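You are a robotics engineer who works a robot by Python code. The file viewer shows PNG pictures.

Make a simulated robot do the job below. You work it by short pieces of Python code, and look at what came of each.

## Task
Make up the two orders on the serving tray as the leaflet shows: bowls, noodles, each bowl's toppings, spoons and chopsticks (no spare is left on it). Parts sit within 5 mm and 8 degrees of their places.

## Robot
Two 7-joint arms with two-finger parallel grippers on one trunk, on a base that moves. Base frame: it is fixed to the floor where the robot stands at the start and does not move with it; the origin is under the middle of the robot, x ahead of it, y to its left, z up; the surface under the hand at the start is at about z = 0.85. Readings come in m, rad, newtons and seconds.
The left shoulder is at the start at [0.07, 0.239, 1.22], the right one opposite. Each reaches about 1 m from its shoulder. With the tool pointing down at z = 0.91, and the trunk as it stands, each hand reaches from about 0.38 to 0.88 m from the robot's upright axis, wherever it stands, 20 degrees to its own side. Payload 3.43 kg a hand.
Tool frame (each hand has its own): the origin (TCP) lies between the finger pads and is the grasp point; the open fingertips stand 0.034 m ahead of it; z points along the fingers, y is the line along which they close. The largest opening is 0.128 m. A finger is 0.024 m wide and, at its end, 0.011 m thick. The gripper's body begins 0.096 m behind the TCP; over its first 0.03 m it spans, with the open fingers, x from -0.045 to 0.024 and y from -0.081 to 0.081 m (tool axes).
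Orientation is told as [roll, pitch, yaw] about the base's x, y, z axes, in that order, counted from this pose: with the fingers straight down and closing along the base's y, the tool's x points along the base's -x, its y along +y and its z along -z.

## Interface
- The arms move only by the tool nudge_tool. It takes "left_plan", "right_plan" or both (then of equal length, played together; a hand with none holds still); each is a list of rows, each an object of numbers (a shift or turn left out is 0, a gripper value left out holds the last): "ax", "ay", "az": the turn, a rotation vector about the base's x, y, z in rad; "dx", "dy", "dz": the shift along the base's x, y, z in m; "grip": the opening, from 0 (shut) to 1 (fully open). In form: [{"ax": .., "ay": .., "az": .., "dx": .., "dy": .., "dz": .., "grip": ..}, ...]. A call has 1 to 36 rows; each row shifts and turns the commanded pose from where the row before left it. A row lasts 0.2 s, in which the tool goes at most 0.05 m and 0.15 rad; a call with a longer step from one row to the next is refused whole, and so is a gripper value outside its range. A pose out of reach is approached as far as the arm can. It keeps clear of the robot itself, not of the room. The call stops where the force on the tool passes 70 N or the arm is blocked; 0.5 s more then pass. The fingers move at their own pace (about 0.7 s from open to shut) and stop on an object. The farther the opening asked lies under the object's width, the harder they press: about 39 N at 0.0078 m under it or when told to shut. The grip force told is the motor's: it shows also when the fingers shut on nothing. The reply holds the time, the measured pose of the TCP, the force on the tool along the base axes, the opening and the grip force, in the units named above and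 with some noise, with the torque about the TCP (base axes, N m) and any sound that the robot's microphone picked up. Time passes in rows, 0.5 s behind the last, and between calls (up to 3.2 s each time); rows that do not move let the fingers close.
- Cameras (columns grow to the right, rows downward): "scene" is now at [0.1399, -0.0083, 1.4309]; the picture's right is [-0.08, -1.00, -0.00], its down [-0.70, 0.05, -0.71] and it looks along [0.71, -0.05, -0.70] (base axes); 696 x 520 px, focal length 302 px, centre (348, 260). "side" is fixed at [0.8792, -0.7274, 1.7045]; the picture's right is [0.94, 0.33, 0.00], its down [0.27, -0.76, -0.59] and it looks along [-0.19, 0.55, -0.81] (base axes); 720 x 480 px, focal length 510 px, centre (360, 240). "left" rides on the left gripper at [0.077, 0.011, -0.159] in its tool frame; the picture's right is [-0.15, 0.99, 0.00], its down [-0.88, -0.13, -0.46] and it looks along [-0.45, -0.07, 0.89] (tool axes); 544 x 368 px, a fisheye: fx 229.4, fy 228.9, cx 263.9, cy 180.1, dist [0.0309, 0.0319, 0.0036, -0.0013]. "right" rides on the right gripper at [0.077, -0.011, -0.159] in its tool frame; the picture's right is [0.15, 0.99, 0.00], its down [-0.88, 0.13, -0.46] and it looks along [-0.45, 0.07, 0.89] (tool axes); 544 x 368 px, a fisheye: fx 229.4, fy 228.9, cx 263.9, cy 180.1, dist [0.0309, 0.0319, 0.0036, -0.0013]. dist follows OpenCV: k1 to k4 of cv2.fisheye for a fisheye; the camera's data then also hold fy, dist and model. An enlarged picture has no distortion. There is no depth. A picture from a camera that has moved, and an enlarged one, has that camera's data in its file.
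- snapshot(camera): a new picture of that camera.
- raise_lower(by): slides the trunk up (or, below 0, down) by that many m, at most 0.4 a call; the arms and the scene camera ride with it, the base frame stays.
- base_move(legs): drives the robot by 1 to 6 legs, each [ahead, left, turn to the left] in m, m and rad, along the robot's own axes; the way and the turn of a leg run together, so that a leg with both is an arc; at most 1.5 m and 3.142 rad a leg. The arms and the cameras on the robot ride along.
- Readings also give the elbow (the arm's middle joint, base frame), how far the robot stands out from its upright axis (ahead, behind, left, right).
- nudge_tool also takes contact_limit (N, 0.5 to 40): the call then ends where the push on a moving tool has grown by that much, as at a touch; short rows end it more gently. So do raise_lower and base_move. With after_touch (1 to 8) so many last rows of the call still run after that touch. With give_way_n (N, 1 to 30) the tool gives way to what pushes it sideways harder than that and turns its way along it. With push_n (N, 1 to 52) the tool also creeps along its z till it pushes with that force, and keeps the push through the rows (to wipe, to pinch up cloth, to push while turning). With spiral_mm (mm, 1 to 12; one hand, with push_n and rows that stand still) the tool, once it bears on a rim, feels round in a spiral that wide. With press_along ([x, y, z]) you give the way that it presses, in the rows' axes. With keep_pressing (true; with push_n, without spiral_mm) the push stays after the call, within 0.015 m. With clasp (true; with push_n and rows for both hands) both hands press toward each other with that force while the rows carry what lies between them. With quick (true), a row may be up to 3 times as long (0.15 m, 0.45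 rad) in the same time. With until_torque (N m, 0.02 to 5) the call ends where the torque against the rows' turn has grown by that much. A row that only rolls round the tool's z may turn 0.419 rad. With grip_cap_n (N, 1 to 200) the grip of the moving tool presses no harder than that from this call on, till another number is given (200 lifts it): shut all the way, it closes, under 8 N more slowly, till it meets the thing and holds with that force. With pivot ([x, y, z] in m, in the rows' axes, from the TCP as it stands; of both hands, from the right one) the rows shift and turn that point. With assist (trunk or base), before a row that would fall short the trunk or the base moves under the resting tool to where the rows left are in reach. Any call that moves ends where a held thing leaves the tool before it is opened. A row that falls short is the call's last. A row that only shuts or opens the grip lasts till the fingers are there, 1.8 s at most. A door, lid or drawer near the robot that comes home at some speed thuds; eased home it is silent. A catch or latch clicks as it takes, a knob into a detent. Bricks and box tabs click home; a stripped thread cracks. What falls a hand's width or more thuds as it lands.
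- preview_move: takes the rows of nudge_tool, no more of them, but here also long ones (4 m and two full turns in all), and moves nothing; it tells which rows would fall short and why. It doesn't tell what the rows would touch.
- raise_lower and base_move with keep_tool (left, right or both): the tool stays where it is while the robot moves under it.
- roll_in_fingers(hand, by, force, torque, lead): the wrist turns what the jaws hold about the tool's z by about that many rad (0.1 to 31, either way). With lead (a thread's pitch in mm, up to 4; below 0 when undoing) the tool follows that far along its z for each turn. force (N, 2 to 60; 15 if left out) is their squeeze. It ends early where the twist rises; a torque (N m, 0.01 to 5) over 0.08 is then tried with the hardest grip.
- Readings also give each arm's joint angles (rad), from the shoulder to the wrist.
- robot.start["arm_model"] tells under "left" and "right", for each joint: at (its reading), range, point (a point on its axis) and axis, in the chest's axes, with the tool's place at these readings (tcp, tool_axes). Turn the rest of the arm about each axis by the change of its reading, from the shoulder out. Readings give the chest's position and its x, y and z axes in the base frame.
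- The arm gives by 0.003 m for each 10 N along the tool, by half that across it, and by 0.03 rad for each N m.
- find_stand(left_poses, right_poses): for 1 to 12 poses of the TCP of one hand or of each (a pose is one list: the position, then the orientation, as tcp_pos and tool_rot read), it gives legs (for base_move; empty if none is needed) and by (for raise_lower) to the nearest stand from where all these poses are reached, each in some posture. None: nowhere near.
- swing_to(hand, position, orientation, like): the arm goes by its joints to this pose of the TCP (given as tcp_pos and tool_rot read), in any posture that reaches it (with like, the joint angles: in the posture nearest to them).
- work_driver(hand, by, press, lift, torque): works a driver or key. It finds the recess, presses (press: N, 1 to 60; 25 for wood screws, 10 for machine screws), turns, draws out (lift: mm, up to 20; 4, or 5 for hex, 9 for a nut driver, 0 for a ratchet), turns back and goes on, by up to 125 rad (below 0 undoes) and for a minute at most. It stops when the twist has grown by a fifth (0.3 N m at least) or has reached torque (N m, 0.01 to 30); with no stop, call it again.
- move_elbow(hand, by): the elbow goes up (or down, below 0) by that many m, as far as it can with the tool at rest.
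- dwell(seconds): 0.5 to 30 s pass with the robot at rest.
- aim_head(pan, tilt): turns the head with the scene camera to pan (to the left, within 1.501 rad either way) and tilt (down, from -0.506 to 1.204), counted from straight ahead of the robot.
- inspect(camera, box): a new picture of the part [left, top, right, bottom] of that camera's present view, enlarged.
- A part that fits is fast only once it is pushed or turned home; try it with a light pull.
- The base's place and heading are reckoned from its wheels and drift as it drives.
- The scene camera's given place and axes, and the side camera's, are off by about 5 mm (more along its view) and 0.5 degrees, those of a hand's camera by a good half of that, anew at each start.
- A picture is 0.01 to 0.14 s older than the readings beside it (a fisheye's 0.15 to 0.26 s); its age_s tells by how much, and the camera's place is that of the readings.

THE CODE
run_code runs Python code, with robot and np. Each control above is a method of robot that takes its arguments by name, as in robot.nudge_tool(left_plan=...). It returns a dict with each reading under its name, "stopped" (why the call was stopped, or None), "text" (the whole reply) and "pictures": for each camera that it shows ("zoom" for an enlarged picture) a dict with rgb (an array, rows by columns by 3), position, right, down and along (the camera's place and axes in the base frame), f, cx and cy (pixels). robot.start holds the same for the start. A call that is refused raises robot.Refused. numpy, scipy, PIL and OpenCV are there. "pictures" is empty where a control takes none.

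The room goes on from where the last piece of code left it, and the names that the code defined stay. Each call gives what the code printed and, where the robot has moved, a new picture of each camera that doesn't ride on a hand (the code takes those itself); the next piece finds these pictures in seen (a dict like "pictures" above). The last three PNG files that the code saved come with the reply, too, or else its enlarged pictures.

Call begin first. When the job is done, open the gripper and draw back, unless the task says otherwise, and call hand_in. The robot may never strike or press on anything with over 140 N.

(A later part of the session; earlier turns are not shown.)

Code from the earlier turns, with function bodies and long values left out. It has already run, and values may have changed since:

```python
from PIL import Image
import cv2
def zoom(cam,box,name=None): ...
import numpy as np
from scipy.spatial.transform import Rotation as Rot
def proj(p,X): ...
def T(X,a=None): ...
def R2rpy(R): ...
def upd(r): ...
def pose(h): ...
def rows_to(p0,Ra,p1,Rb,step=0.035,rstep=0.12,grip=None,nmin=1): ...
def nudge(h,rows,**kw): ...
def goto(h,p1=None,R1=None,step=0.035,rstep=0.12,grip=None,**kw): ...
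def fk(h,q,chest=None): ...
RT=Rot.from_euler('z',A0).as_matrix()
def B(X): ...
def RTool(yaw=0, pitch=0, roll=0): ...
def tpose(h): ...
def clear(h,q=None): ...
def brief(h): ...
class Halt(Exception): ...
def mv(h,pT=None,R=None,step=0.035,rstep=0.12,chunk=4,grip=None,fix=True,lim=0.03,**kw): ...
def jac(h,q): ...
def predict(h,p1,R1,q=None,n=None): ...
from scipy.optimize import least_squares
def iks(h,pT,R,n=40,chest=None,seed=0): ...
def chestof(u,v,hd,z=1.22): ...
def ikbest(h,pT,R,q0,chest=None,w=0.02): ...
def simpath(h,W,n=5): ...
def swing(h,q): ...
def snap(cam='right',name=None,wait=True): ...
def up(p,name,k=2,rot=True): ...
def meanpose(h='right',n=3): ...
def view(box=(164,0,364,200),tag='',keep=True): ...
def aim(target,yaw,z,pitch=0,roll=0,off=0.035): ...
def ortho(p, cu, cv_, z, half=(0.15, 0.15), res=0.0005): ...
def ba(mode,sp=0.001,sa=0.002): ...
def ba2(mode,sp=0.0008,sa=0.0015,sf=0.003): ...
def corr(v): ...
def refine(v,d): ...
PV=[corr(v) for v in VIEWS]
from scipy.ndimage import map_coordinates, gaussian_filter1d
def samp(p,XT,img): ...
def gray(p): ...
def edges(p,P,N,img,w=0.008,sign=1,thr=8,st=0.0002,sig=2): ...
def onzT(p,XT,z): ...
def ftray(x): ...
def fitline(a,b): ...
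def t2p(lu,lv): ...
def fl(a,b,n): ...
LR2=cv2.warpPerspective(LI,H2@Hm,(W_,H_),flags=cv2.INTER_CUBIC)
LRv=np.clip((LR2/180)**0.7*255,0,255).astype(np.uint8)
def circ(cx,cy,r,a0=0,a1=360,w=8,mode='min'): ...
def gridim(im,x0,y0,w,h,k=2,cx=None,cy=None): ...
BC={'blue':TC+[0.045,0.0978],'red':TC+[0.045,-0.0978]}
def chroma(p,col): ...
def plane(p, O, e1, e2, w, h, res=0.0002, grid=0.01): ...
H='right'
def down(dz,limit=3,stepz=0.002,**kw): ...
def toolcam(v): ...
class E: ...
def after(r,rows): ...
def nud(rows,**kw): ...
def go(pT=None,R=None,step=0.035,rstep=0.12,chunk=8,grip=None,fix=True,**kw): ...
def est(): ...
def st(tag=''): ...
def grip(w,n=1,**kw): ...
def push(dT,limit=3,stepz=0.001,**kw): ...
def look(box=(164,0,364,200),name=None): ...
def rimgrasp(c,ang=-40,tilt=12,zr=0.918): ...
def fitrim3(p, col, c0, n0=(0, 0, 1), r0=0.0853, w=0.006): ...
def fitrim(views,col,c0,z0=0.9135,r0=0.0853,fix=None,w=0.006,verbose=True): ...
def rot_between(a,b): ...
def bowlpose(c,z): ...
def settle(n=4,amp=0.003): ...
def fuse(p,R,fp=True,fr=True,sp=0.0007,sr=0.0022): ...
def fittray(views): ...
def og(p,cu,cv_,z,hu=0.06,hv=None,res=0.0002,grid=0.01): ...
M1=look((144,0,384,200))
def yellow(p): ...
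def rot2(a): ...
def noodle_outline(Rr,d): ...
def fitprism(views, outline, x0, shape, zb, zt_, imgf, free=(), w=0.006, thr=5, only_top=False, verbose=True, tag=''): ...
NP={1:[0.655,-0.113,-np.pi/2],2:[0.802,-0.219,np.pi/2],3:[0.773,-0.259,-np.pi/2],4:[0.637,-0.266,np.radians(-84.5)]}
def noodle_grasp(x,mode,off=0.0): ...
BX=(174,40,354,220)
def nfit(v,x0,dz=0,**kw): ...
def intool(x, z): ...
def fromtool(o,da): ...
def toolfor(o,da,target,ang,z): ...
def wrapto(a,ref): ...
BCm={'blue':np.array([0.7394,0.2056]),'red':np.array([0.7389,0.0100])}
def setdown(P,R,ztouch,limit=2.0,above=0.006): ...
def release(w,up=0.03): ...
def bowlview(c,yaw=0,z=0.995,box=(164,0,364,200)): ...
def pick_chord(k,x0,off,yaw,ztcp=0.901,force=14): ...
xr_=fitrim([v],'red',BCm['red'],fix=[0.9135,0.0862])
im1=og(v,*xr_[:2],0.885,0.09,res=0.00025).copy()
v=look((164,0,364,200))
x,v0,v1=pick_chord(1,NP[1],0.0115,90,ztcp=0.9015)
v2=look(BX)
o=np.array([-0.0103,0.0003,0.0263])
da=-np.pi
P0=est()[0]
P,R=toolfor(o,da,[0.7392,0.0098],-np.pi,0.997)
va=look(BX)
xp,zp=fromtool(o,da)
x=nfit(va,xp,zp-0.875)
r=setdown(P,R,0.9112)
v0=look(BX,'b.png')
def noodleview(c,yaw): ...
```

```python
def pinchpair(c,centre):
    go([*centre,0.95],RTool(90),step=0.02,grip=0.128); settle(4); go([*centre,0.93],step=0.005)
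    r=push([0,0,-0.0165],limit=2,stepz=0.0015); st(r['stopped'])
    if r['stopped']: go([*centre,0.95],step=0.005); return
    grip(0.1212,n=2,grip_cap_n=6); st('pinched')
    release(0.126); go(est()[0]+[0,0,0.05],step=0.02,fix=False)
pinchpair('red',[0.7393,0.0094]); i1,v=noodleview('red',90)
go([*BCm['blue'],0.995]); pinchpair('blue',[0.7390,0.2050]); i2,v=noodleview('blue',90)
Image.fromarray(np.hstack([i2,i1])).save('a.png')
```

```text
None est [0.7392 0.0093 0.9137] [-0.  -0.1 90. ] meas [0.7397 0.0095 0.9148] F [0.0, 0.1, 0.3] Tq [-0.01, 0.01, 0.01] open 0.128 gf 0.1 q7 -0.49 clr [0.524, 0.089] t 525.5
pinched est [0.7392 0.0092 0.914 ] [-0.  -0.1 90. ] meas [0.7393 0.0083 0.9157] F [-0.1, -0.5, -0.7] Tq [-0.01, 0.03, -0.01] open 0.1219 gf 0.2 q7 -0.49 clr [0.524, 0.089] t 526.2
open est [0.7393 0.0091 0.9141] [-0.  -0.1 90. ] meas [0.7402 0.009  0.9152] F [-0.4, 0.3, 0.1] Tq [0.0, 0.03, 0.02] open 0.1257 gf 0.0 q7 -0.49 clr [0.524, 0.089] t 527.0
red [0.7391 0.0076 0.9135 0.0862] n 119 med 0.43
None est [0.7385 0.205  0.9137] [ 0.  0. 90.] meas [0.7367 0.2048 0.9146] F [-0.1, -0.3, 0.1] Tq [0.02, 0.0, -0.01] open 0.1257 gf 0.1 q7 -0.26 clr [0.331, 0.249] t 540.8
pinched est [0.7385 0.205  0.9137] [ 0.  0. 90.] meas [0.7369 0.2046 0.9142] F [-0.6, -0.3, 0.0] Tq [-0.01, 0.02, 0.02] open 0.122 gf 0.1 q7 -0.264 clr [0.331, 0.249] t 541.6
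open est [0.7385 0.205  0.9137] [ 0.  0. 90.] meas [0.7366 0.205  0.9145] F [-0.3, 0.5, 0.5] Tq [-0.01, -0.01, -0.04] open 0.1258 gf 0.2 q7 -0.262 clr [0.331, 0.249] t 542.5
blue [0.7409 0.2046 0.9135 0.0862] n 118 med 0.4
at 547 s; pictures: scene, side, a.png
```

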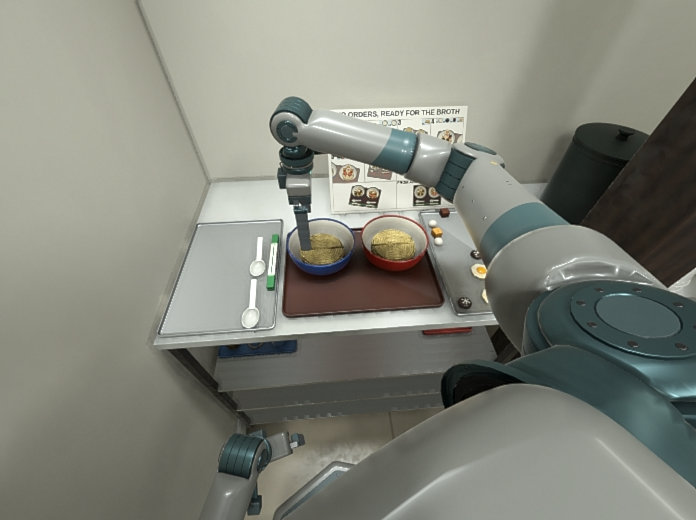

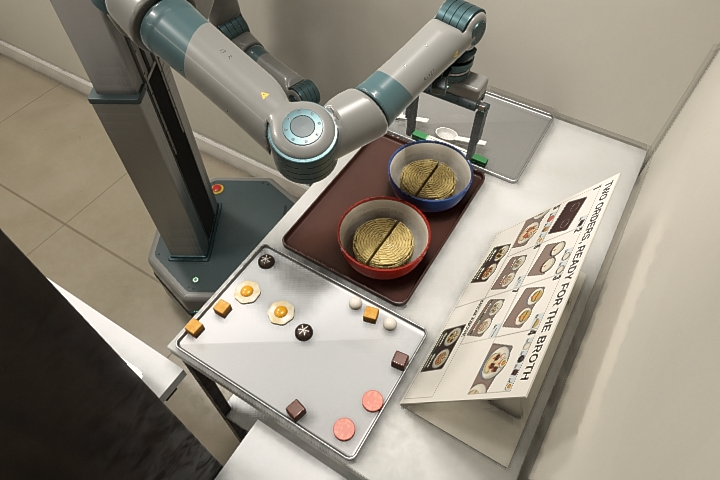

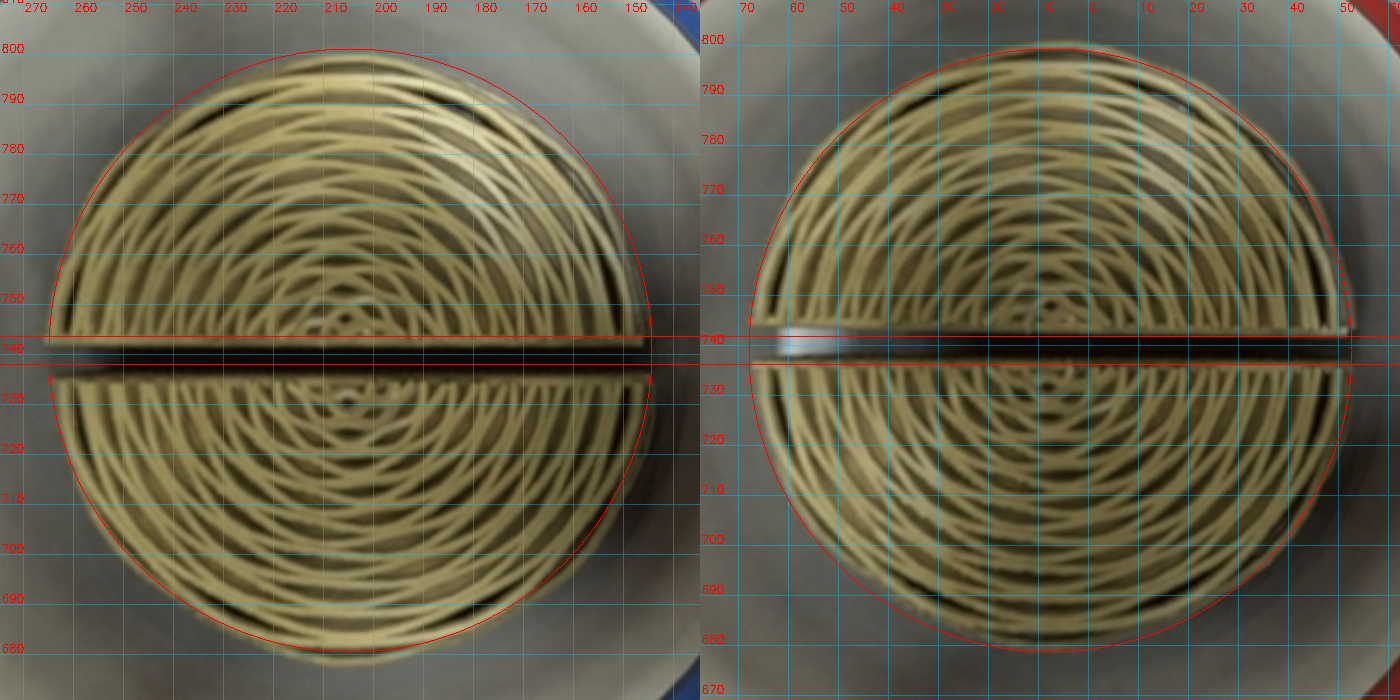

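```python
def trayoffs(p):
    img=gray(p); z=0.8657; out={}
    for nm,ref,ax,(P,N) in [('front',0.5498,0,(np.c_[np.full(60,0.5498),np.linspace(-0.06,0.28,60),np.full(60,z)],[-1,0,0])),('back',0.8384,0,(np.c_[np.full(16,0.8384),np.linspace(0.085,0.13,16),np.full(16,z)],[1,0,0])),
                ('left',0.3061,1,(np.c_[np.linspace(0.59,0.66,30),np.full(30,0.306),np.full(30,z)],[0,1,0])),('right',-0.0901,1,(np.c_[np.linspace(0.59,0.66,30),np.full(30,-0.090),np.full(30,z)],[0,-1,0]))]:
        Eg,ok=edges(p,P,np.tile(N,(len(P),1)).astype(float),img,w=0.004,thr=18)
        if len(Eg)>8: out[nm]=round(float(np.median(Eg[:,ax])-ref)*1e3,1)
    return out
for tgt,yaw,z in[([0.72,0.11,0.9],90,1.14),([0.70,0.11,0.9],0,1.16),([0.72,0.11,0.9],-90,1.14)]:
    P,R=aim(tgt,yaw,z); go(P,R,grip=0.128); v=look((144,0,384,200))
    print(trayoffs(v),[ (c,((fitrim([v],c,BCm[c],fix=[0.913,0.0862],verbose=False)[:2]-BC[c])*1e3).round(1)) for c in BC])
TV2=[]
for tgt,yaw in[([0.61,-0.22,0.86],0),([0.80,-0.16,0.86],0),([0.84,-0.29,0.86],0),([0.84,-0.29,0.86],90),([0.80,-0.16,0.86],90),([0.60,-0.26,0.86],90),([0.62,-0.2,0.86],180)]:
    P,R=aim(tgt,yaw,0.98); go(P,R); TV2.append(look((164,0,364,200)))
ims=[og(TV2[0],0.62,-0.235,0.865,0.11,0.125,res=0.0003),og(TV2[1],0.81,-0.20,0.865,0.11,0.09,res=0.0003),og(TV2[3],0.81,-0.29,0.865,0.11,0.08,res=0.0003)]
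Image.fromarray(np.hstack(ims)).save('a.png')
```

```text
{'front': 1.0, 'back': 0.8, 'right': 0.9} [('blue', array([ 1.5, -0.6])), ('red', array([ 0.1, -0.5]))]
{'front': -1.8, 'back': -1.9, 'left': -0.9, 'right': -0.7} [('blue', array([-1.2, -1.9])), ('red', array([-2.2, -1.7]))]
{'front': 0.4, 'back': 1.0, 'left': 0.7} [('blue', array([ 1.3, -0.9])), ('red', array([ 0.2, -1.9]))]
at 585 s; pictures: scene, side, a.png
```

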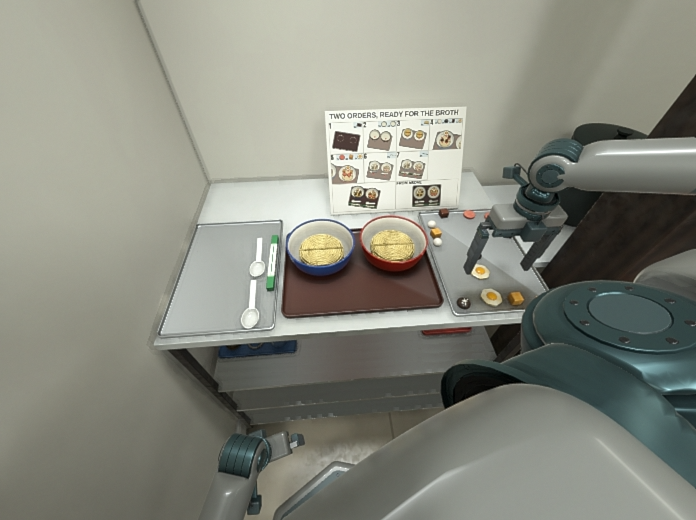

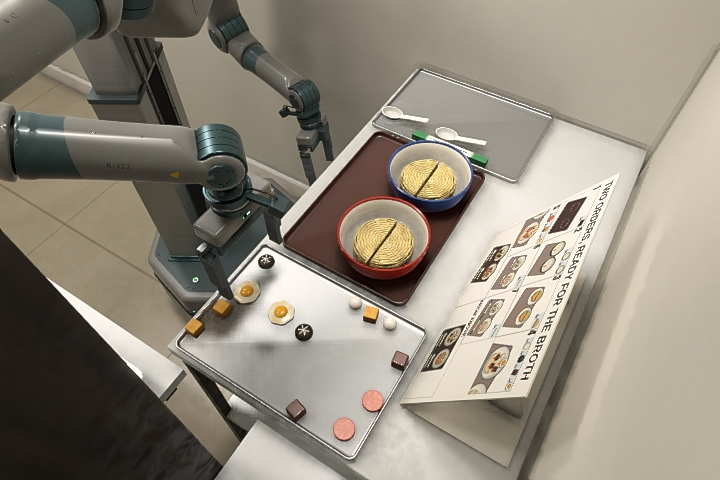

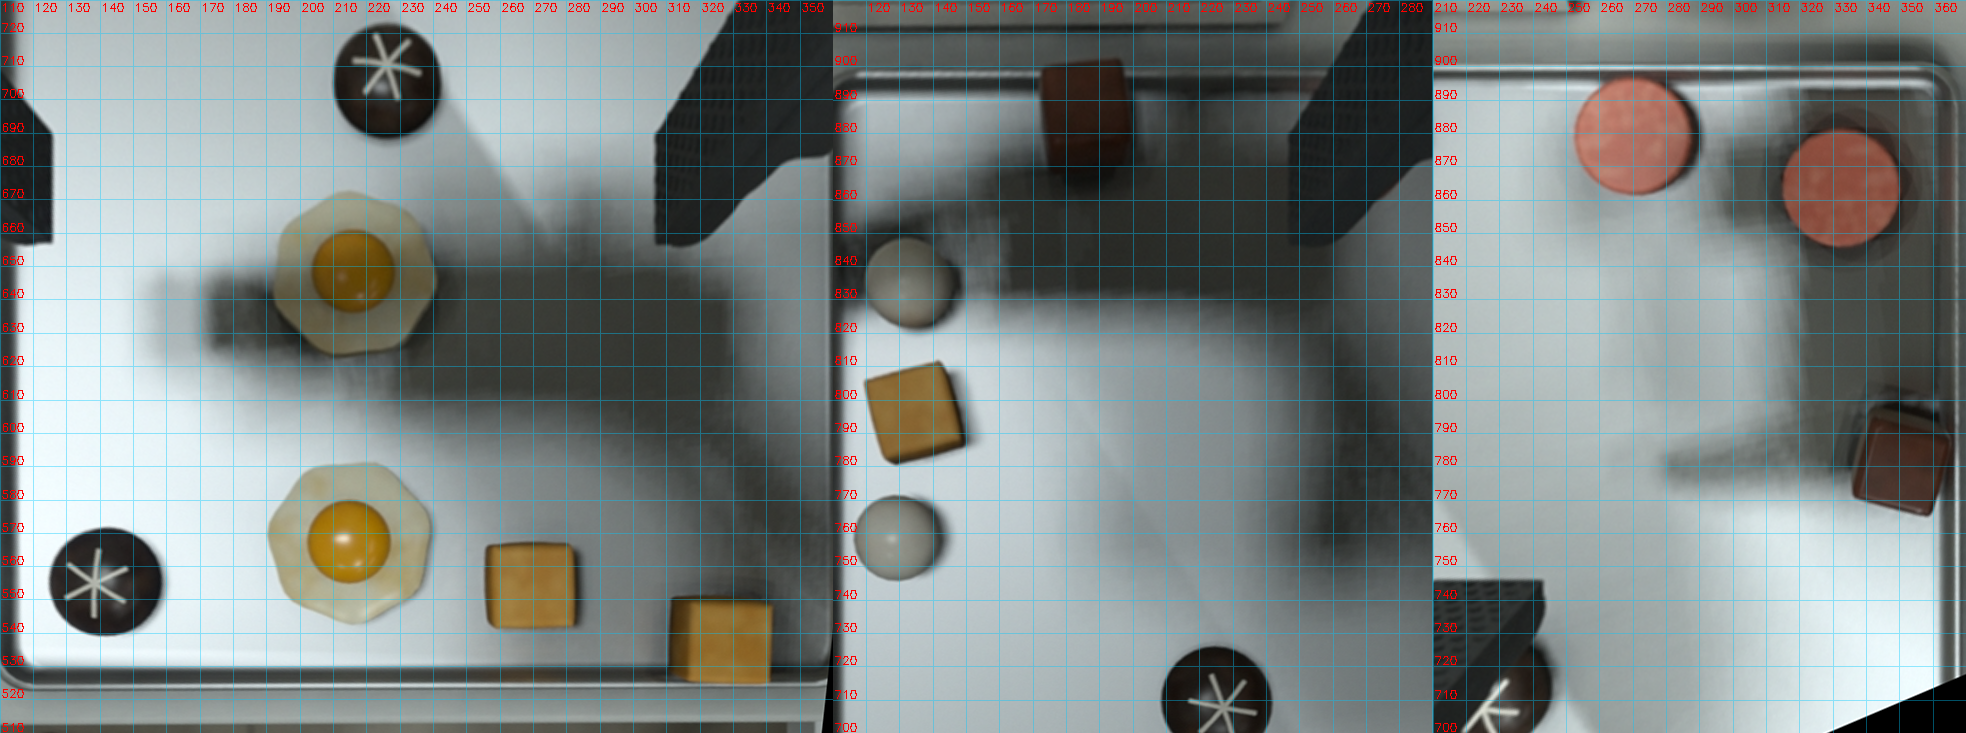

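```python
def after(r,rows):
    p,R=pose(H)
    if r['stopped']:
        E.vp=0.0005**2; dp=np.sum([[w.get('dx',0),w.get('dy',0),w.get('dz',0)] for w in rows],0)
        if np.linalg.norm(dp)>0 and not any(w.get('ax') or w.get('ay') or w.get('az') for w in rows):
            d=dp/np.linalg.norm(dp); E.p=E.p+d*((p-E.p)@d); fuse(p,R,True,False)
        else: E.p=p; E.R=R
    else:
        L=0;Aa=0
        for w in rows:
            d=np.array([w.get('dx',0),w.get('dy',0),w.get('dz',0)]); a=np.array([w.get('ax',0),w.get('ay',0),w.get('az',0)])
            E.p=E.p+d; E.R=Rot.from_rotvec(a).as_matrix()@E.R; L+=np.linalg.norm(d); Aa+=np.linalg.norm(a)
        E.vp+=min(0.0005,0.008*L+0.001*Aa)**2+(0.0001**2 if L>0 else 0); E.vr+=min(0.0015,0.01*L+0.003*Aa)**2
        fuse(p,R,np.linalg.norm(p-E.lastp)>0.0009,np.linalg.norm(Rot.from_matrix(R@E.lastR.T).as_rotvec())>0.003)
    E.lastp,E.lastR=p,R
def circ_outline(Rr):
    a=np.linspace(0,2*np.pi,48,endpoint=False); n=np.c_[np.cos(a),np.sin(a)]; return Rr*n,n
def sq_outline(s):
    t=np.linspace(-0.33,0.33,12)*s; P=[];N=[]
    for k in range(4):
        Rm=rot2(k*np.pi/2); P.append(np.c_[np.full(12,s/2),t]@Rm.T); N.append(np.tile(Rm[:,0],(12,1)))
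    return np.vstack(P),np.vstack(N)
def egg_outline(r0,a1):
    a=np.linspace(0,2*np.pi,84,endpoint=False); r=r0+a1*np.cos(7*a); dr=-7*a1*np.sin(7*a)
    e=np.c_[np.cos(a),np.sin(a)]; t=np.c_[-np.sin(a),np.cos(a)]; n=e*r[:,None]-t*dr[:,None]
    return e*r[:,None],n/np.linalg.norm(n,axis=1)[:,None]
def redness(p):
    im=cv2.GaussianBlur(p['rgb'].astype(np.float32),(0,0),0.5); return 255*(im[...,0]-im[...,2])/(im.sum(2)+20)
def dark(p): return -60*np.log(gray(p)+8)
ALL=PV+[M1]+TV2
TP={}
for n,x0 in dict(o1=[0.555,-0.268,0],o2=[0.539,-0.323,0],o3=[0.796,-0.137,0.26],b1=[0.882,-0.187,0.1],b2=[0.782,-0.350,-0.2]).items():
    TP[n]=fitprism(ALL,sq_outline,x0,[0.025],0.854,0.878,redness,free=(0,1,2),w=0.005,tag=n)
for n,x0 in dict(h1=[0.878,-0.271,0],h2=[0.863,-0.332,0]).items():
    TP[n]=fitprism(ALL,circ_outline,x0,[0.0175],0.854,0.862,redness,free=(0,1,2),w=0.005,tag=n)
for n,x0 in dict(y1=[0.648,-0.215,0],y2=[0.568,-0.214,0]).items():
    TP[n]=fitprism(ALL,circ_outline,x0,[0.012],0.862,0.865,redness,free=(0,1,2),w=0.004,thr=15,tag=n)
for n,x0 in dict(e1=[0.648,-0.215,0.08],e2=[0.568,-0.214,np.pi]).items():
    TP[n]=fitprism(ALL,egg_outline,x0,[0.024,0.001],0.854,0.859,redness,free=(0,1,2,3),w=0.004,thr=3,tag=n)
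for n,x0 in dict(m1=[0.707,-0.227,0],m2=[0.557,-0.143,0]).items():
    TP[n]=fitprism(ALL,circ_outline,x0,[0.016],0.862,0.867,dark,free=(0,1,2),w=0.005,thr=8,tag=n)
for n,x0 in dict(w1=[0.758,-0.131,0],w2=[0.834,-0.135,0]).items():
    TP[n]=fitprism(ALL,circ_outline,x0,[0.0127],0.865,0.867,redness,free=(0,1,2),w=0.005,thr=2,tag=n)
go([0.70,-0.12,1.02],RTool(90),grip=0.128)
```

```text
o1 uv [ 0.5545 -0.2684] deg 1.3 shape [0.024  0.8575 0.8732] n 712 med 0.4
o2 uv [ 0.5382 -0.3258] deg -2.1 shape [0.0248 0.8588 0.8727] n 367 med 0.4
o3 uv [ 0.7962 -0.1353] deg 14.2 shape [0.0233 0.8571 0.8746] n 733 med 0.38
b1 uv [ 0.8855 -0.1858] deg 6.5 shape [0.0227 0.8565 0.8742] n 335 med 0.41
b2 uv [ 0.7819 -0.3503] deg -14.0 shape [0.0226 0.8569 0.8743] n 440 med 0.42
h1 uv [ 0.6648 -0.26  ] deg 172.4 shape [-0.      1.1583  1.1642] n 48 med 0.0
Traceback (most recent call last):
  File "code69", line 36, in <module>
    TP[n]=fitprism(ALL,circ_outline,x0,[0.0175],0.854,0.862,redness,free=(0,1,2),w=0.005,tag=n)
          ~~~~~~~~^^^^^^^^^^^^^^^^^^^^^^^^^^^^^^^^^^^^^^^^^^^^^^^^^^^^^^^^^^^^^^^^^^^^^^^^^^^^^
  File "code54", line 26, in fitprism
    s=least_squares(f,np.r_[x,ex[free]],loss='cauchy',f_scale=0.6,x_scale=np.r_[.001,.001,.02,[.001]*len(free)]); x=s.x[:3]; ex[free]=s.x[3:]
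  File "code54", line 25, in f
    return np.concatenate(out)*1e3
           ~~~~~~~~~~~~~~^^^^^
ValueError: need at least one array to concatenate
at 585 s; pictures: none, as the robot has not moved
```

```python
def fitprism(views,outline,x0,shape,zb,zt_,imgf,free=(),w=0.006,thr=5,verbose=True,tag='',mask=None):
    x=np.array(x0,float); ex=np.r_[shape,zb,zt_].astype(float); ex0=ex.copy(); free=list(free); imgs=[imgf(p) for p in views]; rnd=outline is circ_outline
    for it in range(4):
        P,N=outline(*ex[:-2]); Rm=rot2(x[2]); Pw=P@Rm.T+x[:2]; Nw=N@Rm.T; obs=[]
        for p,img in zip(views,imgs):
            cam=T(p['position']); top=((cam[:2]-Pw)*Nw).sum(1)<0
            Eg,ok=edges(p,np.c_[Pw,np.where(top,ex[-1],ex[-2])],np.c_[Nw,0*Nw[:,0]],img,w=w if it<2 else 0.002,sign=-1,thr=thr,sig=3)
            idx=np.where(ok)[0]
            if mask is not None: k=mask(Nw[idx],top[idx]); idx=idx[k]; Eg=Eg[k]
            if len(idx): obs.append((cam,Eg,idx,top[idx]))
        xs=x.copy()
        def f(y):
            e=ex.copy(); e[free]=y[3:]; P,N=outline(*e[:-2]); Rm=rot2(xs[2] if rnd else y[2]); Pw=P@Rm.T+y[:2]; Nw=N@Rm.T; out=[]
            for cam,Eg,idx,tp in obs:
                d=Eg-cam; z=np.where(tp,e[-1],e[-2]); Q=cam+d*((z-cam[2])/d[:,2])[:,None]
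                out.append(((Q[:,:2]-Pw[idx])*Nw[idx]).sum(1)*1e3)
            return np.concatenate(out+[(y[3:]-ex0[free])/0.003,[(y[2]-xs[2])*(100 if rnd else 1)],(y[:2]-xs[:2])*20])
        s=least_squares(f,np.r_[x,ex[free]],loss='cauchy',f_scale=0.6,x_scale=np.r_[.001,.001,.02,[.001]*len(free)]); x=s.x[:3]; ex[free]=s.x[3:]
    if verbose: print(tag,'uv',x[:2],'deg',np.degrees(x[2]).round(1),'shape',ex,'n',len(s.fun)-3-len(free),'med',np.median(np.abs(s.fun)).round(2))
    return x,ex
for n,x0 in dict(h1=[0.878,-0.271,0],h2=[0.863,-0.332,0]).items():
    TP[n]=fitprism(ALL,circ_outline,x0,[0.0175],0.854,0.862,redness,free=(0,1,2),w=0.005,tag=n)
for n,x0 in dict(y1=[0.648,-0.215,0],y2=[0.568,-0.214,0]).items():
    TP[n]=fitprism(ALL,circ_outline,x0,[0.012],0.862,0.865,redness,free=(0,1,2),w=0.004,thr=15,tag=n)
for n,x0 in dict(e1=[0.648,-0.215,0.08],e2=[0.568,-0.214,np.pi]).items():
    TP[n]=fitprism(ALL,egg_outline,x0,[0.024,0.001],0.854,0.859,redness,free=(0,1,2,3),w=0.004,thr=3,tag=n)
for n,x0 in dict(m1=[0.707,-0.227,0],m2=[0.557,-0.143,0]).items():
    TP[n]=fitprism(ALL,circ_outline,x0,[0.016],0.862,0.867,dark,free=(0,1,2),w=0.005,thr=8,tag=n)
for n,x0 in dict(w1=[0.758,-0.131,0],w2=[0.834,-0.135,0]).items():
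    TP[n]=fitprism(ALL,circ_outline,x0,[0.0127],0.865,0.867,redness,free=(0,1,2),w=0.005,thr=2,tag=n)
go([0.68,-0.20,1.0],RTool(90),grip=0.128); go([0.68,-0.20,0.95],RTool(0,-55),step=0.02); st()
p=snap(name='b.png'); SS=look((180,20,380,180)); print(T(SS['position']))
Image.fromarray(np.vstack([plane(SS,[u_,-0.23,0.866],[0,-1,0],[0,0,1],0.28,0.05,grid=0.005) for u_ in(0.648,0.707,0.758,0.834,0.87)])).save('a.png')
```

```text
h1 uv [ 0.8802 -0.269 ] deg -0.0 shape [0.0176 0.8556 0.8618] n 396 med 0.4
h2 uv [ 0.8644 -0.3326] deg 0.0 shape [0.0176 0.8552 0.8611] n 370 med 0.38
y1 uv [ 0.6496 -0.2158] deg -0.0 shape [0.0122 0.8622 0.8618] n 934 med 0.21
y2 uv [ 0.5676 -0.2143] deg 0.0 shape [0.0122 0.8625 0.8616] n 912 med 0.39
e1 uv [ 0.6495 -0.216 ] deg 6.5 shape [0.0245 0.0007 0.8552 0.8588] n 1669 med 0.4
e2 uv [ 0.5677 -0.2144] deg 183.6 shape [0.0245 0.0007 0.8556 0.8592] n 1537 med 0.4
m1 uv [ 0.709  -0.2263] deg -0.0 shape [0.0162 0.855  0.86  ] n 1053 med 0.39
m2 uv [ 0.5555 -0.1392] deg -0.0 shape [0.0163 0.8553 0.8597] n 635 med 0.4
w1 uv [ 0.7592 -0.1298] deg 0.0 shape [0.0119 0.8603 0.8706] n 810 med 0.4
w2 uv [ 0.8347 -0.1335] deg 0.0 shape [0.0119 0.8612 0.871 ] n 402 med 0.4
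 est [ 0.6798 -0.2001  0.9501] [ -0.1 -55.   -0. ] meas [ 0.6794 -0.2004  0.9503] F [-0.4, 0.2, 0.1] Tq [-0.01, 0.0, 0.0] open 0.1258 gf 0.1 q7 1.145 clr [0.526, 0.152] t 594.4
[ 0.5045 -0.2092  0.9801]
at 595 s; pictures: scene, side, b.png, a.png
```

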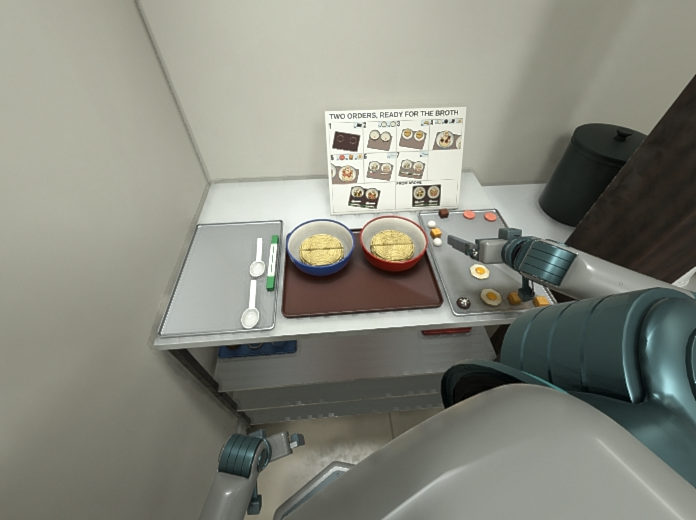

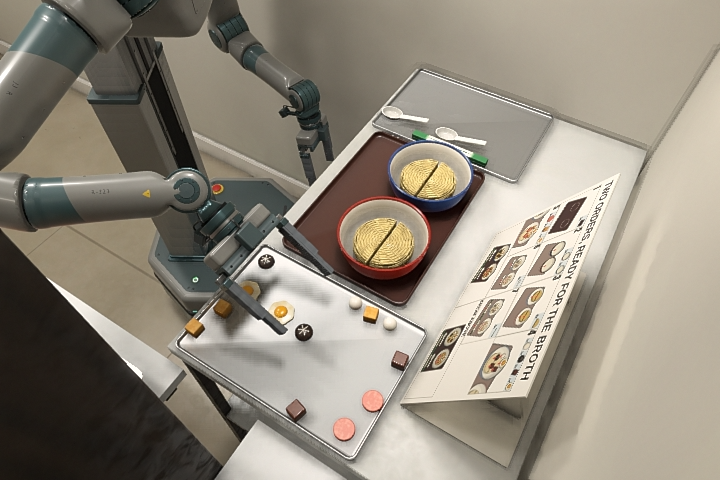

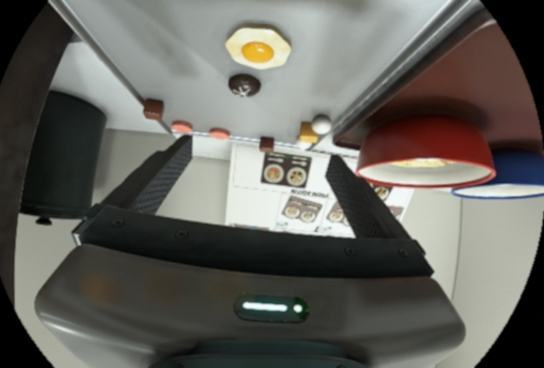

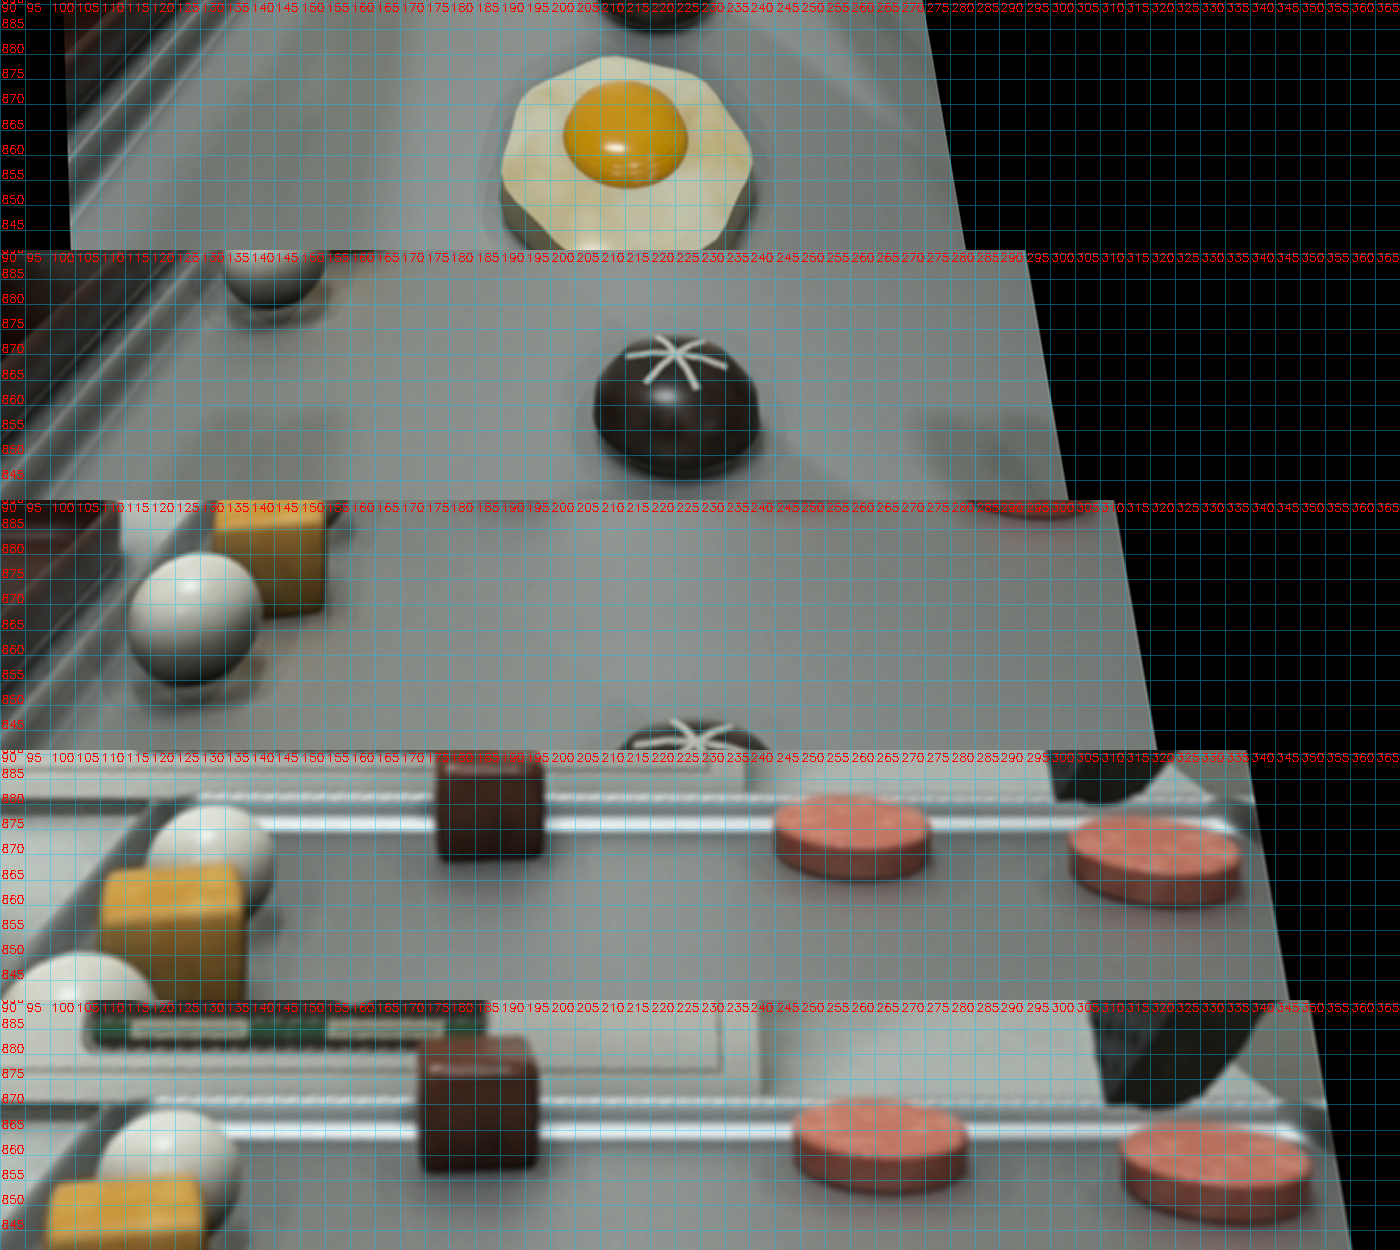

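```python
go([0.68,-0.20,1.0],RTool(0),step=0.02)
def radial(img,cx,cy,r0,r1,mode,n=360):
    out=[]
    for a in np.linspace(0,2*np.pi,n,endpoint=False):
        s=np.arange(r0,r1,0.25); pr=map_coordinates(img,[cy-s*np.cos(a),cx-s*np.sin(a)],order=1)
        k=gaussian_filter1d(pr,4).argmin() if mode=='min' else gaussian_filter1d(pr,6,order=1).argmin(); out.append(s[k])
    return np.array(out)*0.25
gL=LR2.mean(2); c=t2p(0.0817,-0.0979); rl=radial(gL,c[0],c[1],82,112,'min')
F=np.fft.rfft(rl)/180; print('leaflet',[(k,round(abs(F[k]),2),round(float(np.degrees(-np.angle(F[k]))/k),1)) for k in np.argsort(-abs(F[1:40]))[:8]+1])
ims=[LRv[int(c[1])-140:int(c[1])+140,int(c[0])-140:int(c[0])+140]]
for n in('e2','e1'):
    x=TP[n][0]; go([x[0]+0.06,x[1]+0.01,0.935],RTool(0),step=0.02); v=look((204,10,324,130))
    x,_=fitprism([v],egg_outline,x,[0.0245,0.0007],0.8555,0.859,redness,w=0.004,thr=3,tag=n); TP[n]=(x,TP[n][1])
    im=plane(v,[x[0],x[1],0.859],[0,-1,0],[1,0,0],0.07,0.07,0.00025,None); ims.append(im)
    rr=radial(redness({'rgb':im}),139.5,139.5,82,112,'g'); F=np.fft.rfft(rr)/180
    print(n,[(k,round(abs(F[k]),2),round(float(np.degrees(-np.angle(F[k]))/k),1)) for k in np.argsort(-abs(F[1:40]))[:8]+1])
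Image.fromarray(cv2.resize(np.hstack(ims),None,fx=2,fy=2,interpolation=cv2.INTER_CUBIC)).save('a.png')
```

```text
leaflet [(np.int64(7), np.float64(0.75), -13.9), (np.int64(3), np.float64(0.26), -9.7), (np.int64(1), np.float64(0.22), -165.6), (np.int64(12), np.float64(0.18), -1.7), (np.int64(6), np.float64(0.17), -2.5), (np.int64(2), np.float64(0.13), 81.6), (np.int64(25), np.float64(0.12), 4.6), (np.int64(19), np.float64(0.12), 7.6)]
e2 uv [ 0.5681 -0.2151] deg 182.4 shape [0.0245 0.0007 0.8555 0.859 ] n 84 med 0.22
e2 [(np.int64(7), np.float64(0.77), -22.1), (np.int64(3), np.float64(0.09), 14.8), (np.int64(4), np.float64(0.05), -8.4), (np.int64(2), np.float64(0.05), 32.1), (np.int64(1), np.float64(0.04), -37.1), (np.int64(9), np.float64(0.03), -7.6), (np.int64(5), np.float64(0.03), -16.9), (np.int64(35), np.float64(0.03), 3.6)]
e1 uv [ 0.6496 -0.2153] deg 6.6 shape [0.0245 0.0007 0.8555 0.859 ] n 84 med 0.0
e1 [(np.int64(7), np.float64(0.77), 6.5), (np.int64(35), np.float64(0.03), 1.4), (np.int64(3), np.float64(0.03), 22.7), (np.int64(2), np.float64(0.02), 48.3), (np.int64(1), np.float64(0.02), -36.7), (np.int64(9), np.float64(0.01), 16.1), (np.int64(10), np.float64(0.01), 11.4), (np.int64(24), np.float64(0.01), -4.0)]
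at 602 s; pictures: scene, side, a.png
```

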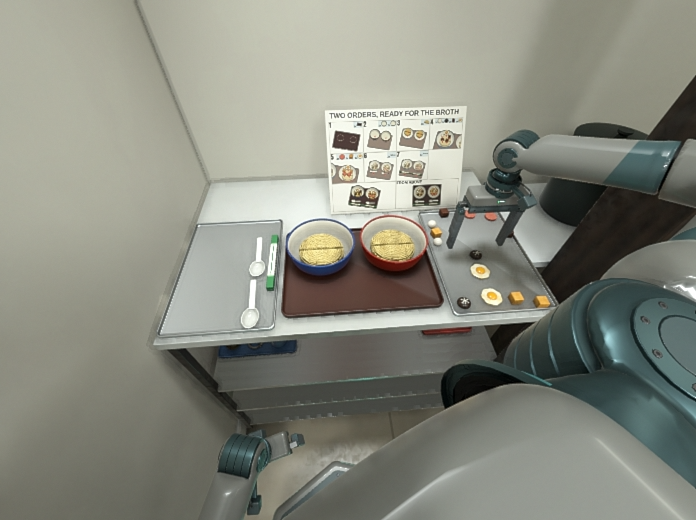

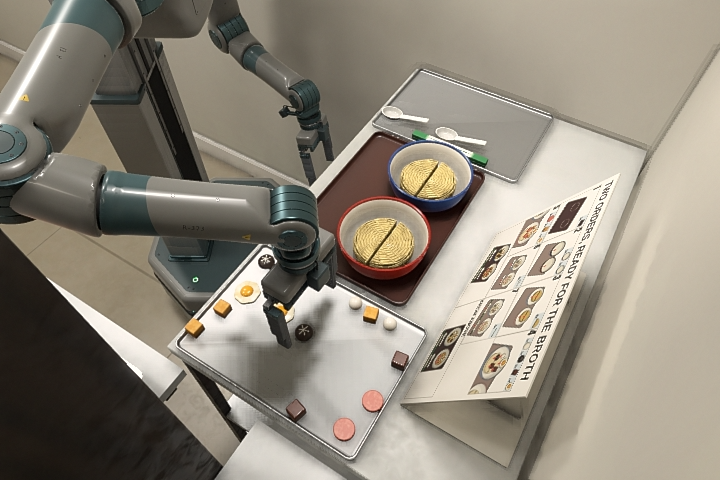

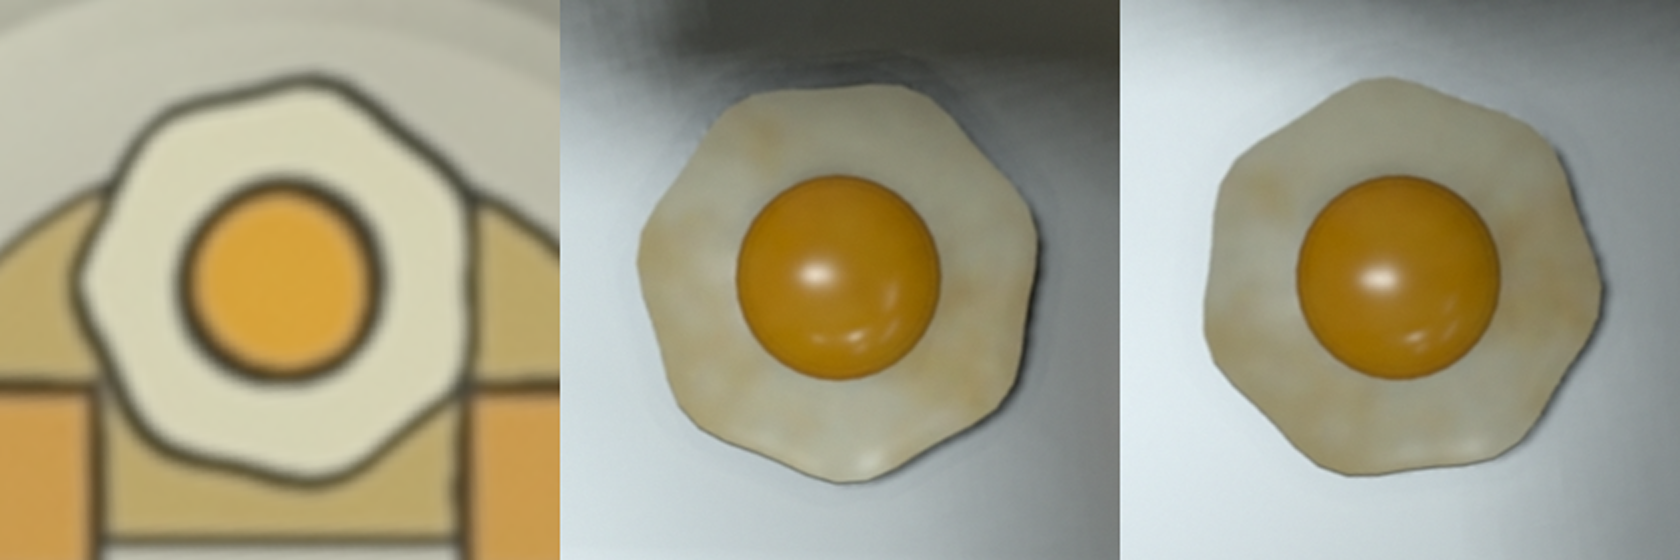

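```python
CB=(204,70,324,190)   # close box round the fingertips
KIND={'e':(egg_outline,[0.0245,0.0007],0.8555,0.859,redness,3),'y':(circ_outline,[0.0122],0.862,0.862,redness,15),'h':(circ_outline,[0.0176],0.8555,0.8618,redness,5),
      'o':(sq_outline,[0.0235],0.857,0.8745,redness,5),'b':(sq_outline,[0.0228],0.857,0.8745,redness,4),'m':(circ_outline,[0.0162],0.8555,0.860,dark,8),'w':(circ_outline,[0.0119],0.861,0.871,redness,1.5)}
def pfit(k,v,x0,dz=0,w=0.004,**kw):
    ol,sh,zb,zt_,f,thr=KIND[k]; return fitprism(v if isinstance(v,list) else [v],ol,x0,sh,zb+dz,zt_+dz,f,w=w,thr=thr,tag=k,**kw)[0]
def overlay(v,k,x,dz=0,col=(0,255,0)):
    im=v['rgb'].copy(); ol,sh,zb,zt_,f,thr=KIND[k]; P,N=ol(*sh); Pw=P@rot2(x[2]).T+x[:2]
    for q in proj(v,np.c_[Pw,np.full(len(P),zt_+dz)]@RT.T): cv2.circle(im,(int(round(q[0])),int(round(q[1]))),1,col,-1)
    return im
def approach(k,x0,yaw,opening,ztop,fk_=None):
    x=np.array(x0,float); kk=fk_ or k
    if est()[0][2]<0.97 and np.linalg.norm(est()[0][:2]-x[:2])>0.15: go([*est()[0][:2],0.99],step=0.025,fix=False)
    go([*x[:2],max(est()[0][2],ztop+0.034+0.04)],RTool(yaw),grip=opening,fix=False); go([*x[:2],ztop+0.034+0.035],RTool(yaw),step=0.02)
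    v=look((194,40,334,180)); x1=pfit(kk,v,x); assert np.linalg.norm(x1[:2]-x[:2])<0.0045,'moved?'
    r=push([0,0,-0.030],limit=2.5,stepz=0.004); assert not r['stopped'],r['stopped']
    v=look(CB); x2=pfit(kk,v,x1); assert np.linalg.norm(x2[:2]-x[:2])<0.0045,'moved?'
    x=np.r_[x2[:2],x2[2] if kk==k else x[2]]; go([*x[:2],est()[0][2]],step=0.002)
    return x,v
x,va=approach('e',TP['e1'][0],19.5,0.059,0.868,'y')
r=push([0,0,0.887-est()[0][2]],limit=2,stepz=0.0008); st(r['stopped'])
v0=look(CB); x=pfit('e',v0,x); xy=pfit('y',v0,x)
Image.fromarray(np.hstack([overlay(va,'y',x),overlay(v0,'e',x)])).save('a.png')
```

```text
y uv [ 0.6487 -0.2156] deg 6.6 shape [0.0122 0.862  0.862 ] n 48 med 0.2
y uv [ 0.6499 -0.2157] deg 6.6 shape [0.0122 0.862  0.862 ] n 48 med 0.4
stopped in row 25 (right hand): the force on the tool changed by as much as was asked; the commanded pose now lies on the row's line, as far along as the tool got est [ 0.65   -0.2158  0.8879] [-0.   0.2 19.4] meas [ 0.6501 -0.216   0.8879] F [0.5, -0.5, 1.5] Tq [0.05, 0.01, -0.02] open 0.0599 gf 0.0 q7 0.396 clr [0.526, 0.054] t 613.8
e uv [ 0.6502 -0.2154] deg 6.3 shape [0.0245 0.0007 0.8555 0.859 ] n 77 med 0.24
y uv [ 0.6498 -0.2157] deg 6.3 shape [0.0122 0.862  0.862 ] n 48 med 0.4
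at 614 s; pictures: scene, side, a.png
```

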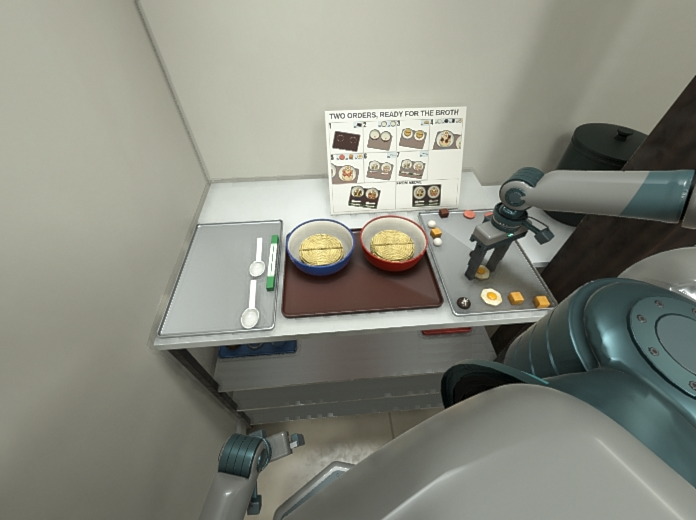

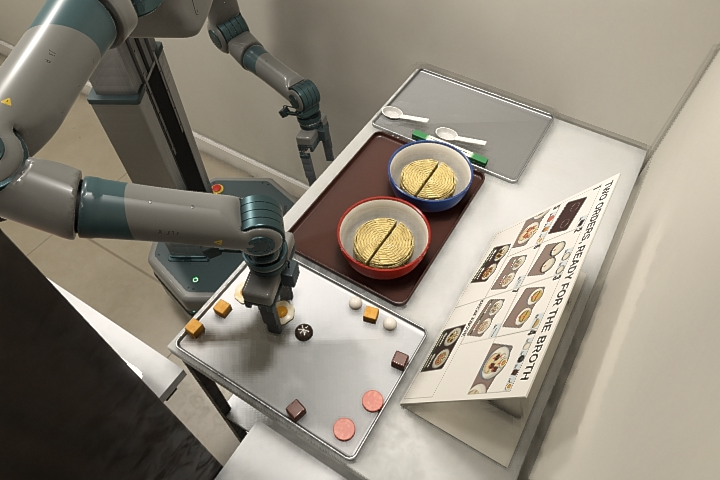

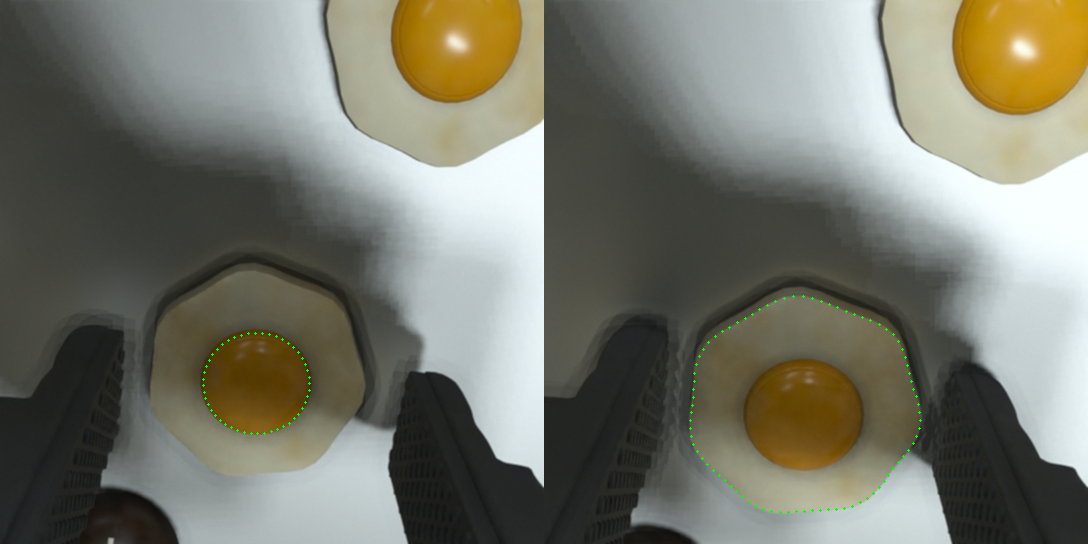

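```python
zfloor=est()[0][2]
nud([dict(dz=0.0008)]); st()
grip(0.03,n=2,grip_cap_n=6); st()
v1=look(CB); x=pfit('e',v1,x); xy=pfit('y',v1,x); x[:2]=(x[:2]+xy[:2])/2
o,da=intool(x,0.859); print(o,np.degrees(da)); zg=est()[0][2]
P0=est()[0]; go(P0+[0,0,0.01],step=0.003,fix=False); go([P0[0],P0[1],0.99],step=0.02,fix=False); st()
v2=look(CB); xp,zp=fromtool(o,da); x2=pfit('e',v2,xp,zp-0.859); print(intool(x2,zp))
Image.fromarray(np.hstack([overlay(v1,'e',x),overlay(v2,'e',x2,zp-0.859)])).save('a.png')
```

```text
est [ 0.6504 -0.2157  0.8885] [-0.   0.2 19.4] meas [ 0.6513 -0.2159  0.8878] F [-0.7, 0.0, 1.3] Tq [-0.01, 0.02, -0.01] open 0.0599 gf 0.0 q7 0.398 clr [0.526, 0.055] t 614.9
 est [ 0.6504 -0.2157  0.8885] [ 0.   0.1 19.4] meas [ 0.6516 -0.2162  0.8878] F [-0.9, 0.1, 1.1] Tq [0.0, 0.03, 0.01] open 0.0484 gf 8.2 q7 0.401 clr [0.526, 0.055] t 616.9
e uv [ 0.6508 -0.2151] deg 5.7 shape [0.0245 0.0007 0.8555 0.859 ] n 75 med 0.18
y uv [ 0.6503 -0.2154] deg 5.7 shape [0.0122 0.862  0.862 ] n 48 med 0.4
[-0.0004  0.0004  0.0295] -13.722241189942153
 est [ 0.6502 -0.2157  0.99  ] [ 0.   0.1 19.4] meas [ 0.6498 -0.2157  0.9899] F [0.0, -0.1, 0.3] Tq [-0.03, 0.02, 0.0] open 0.0484 gf 8.5 q7 0.372 clr [0.527, 0.062] t 620.3
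e uv [ 0.6502 -0.2157] deg 2.7 shape [0.0245 0.0007 0.9568 0.9603] n 82 med 0.25
(array([-0.0001,  0.0003,  0.0295]), np.float64(-0.2907231022228878))
at 621 s; pictures: scene, side, a.png
```

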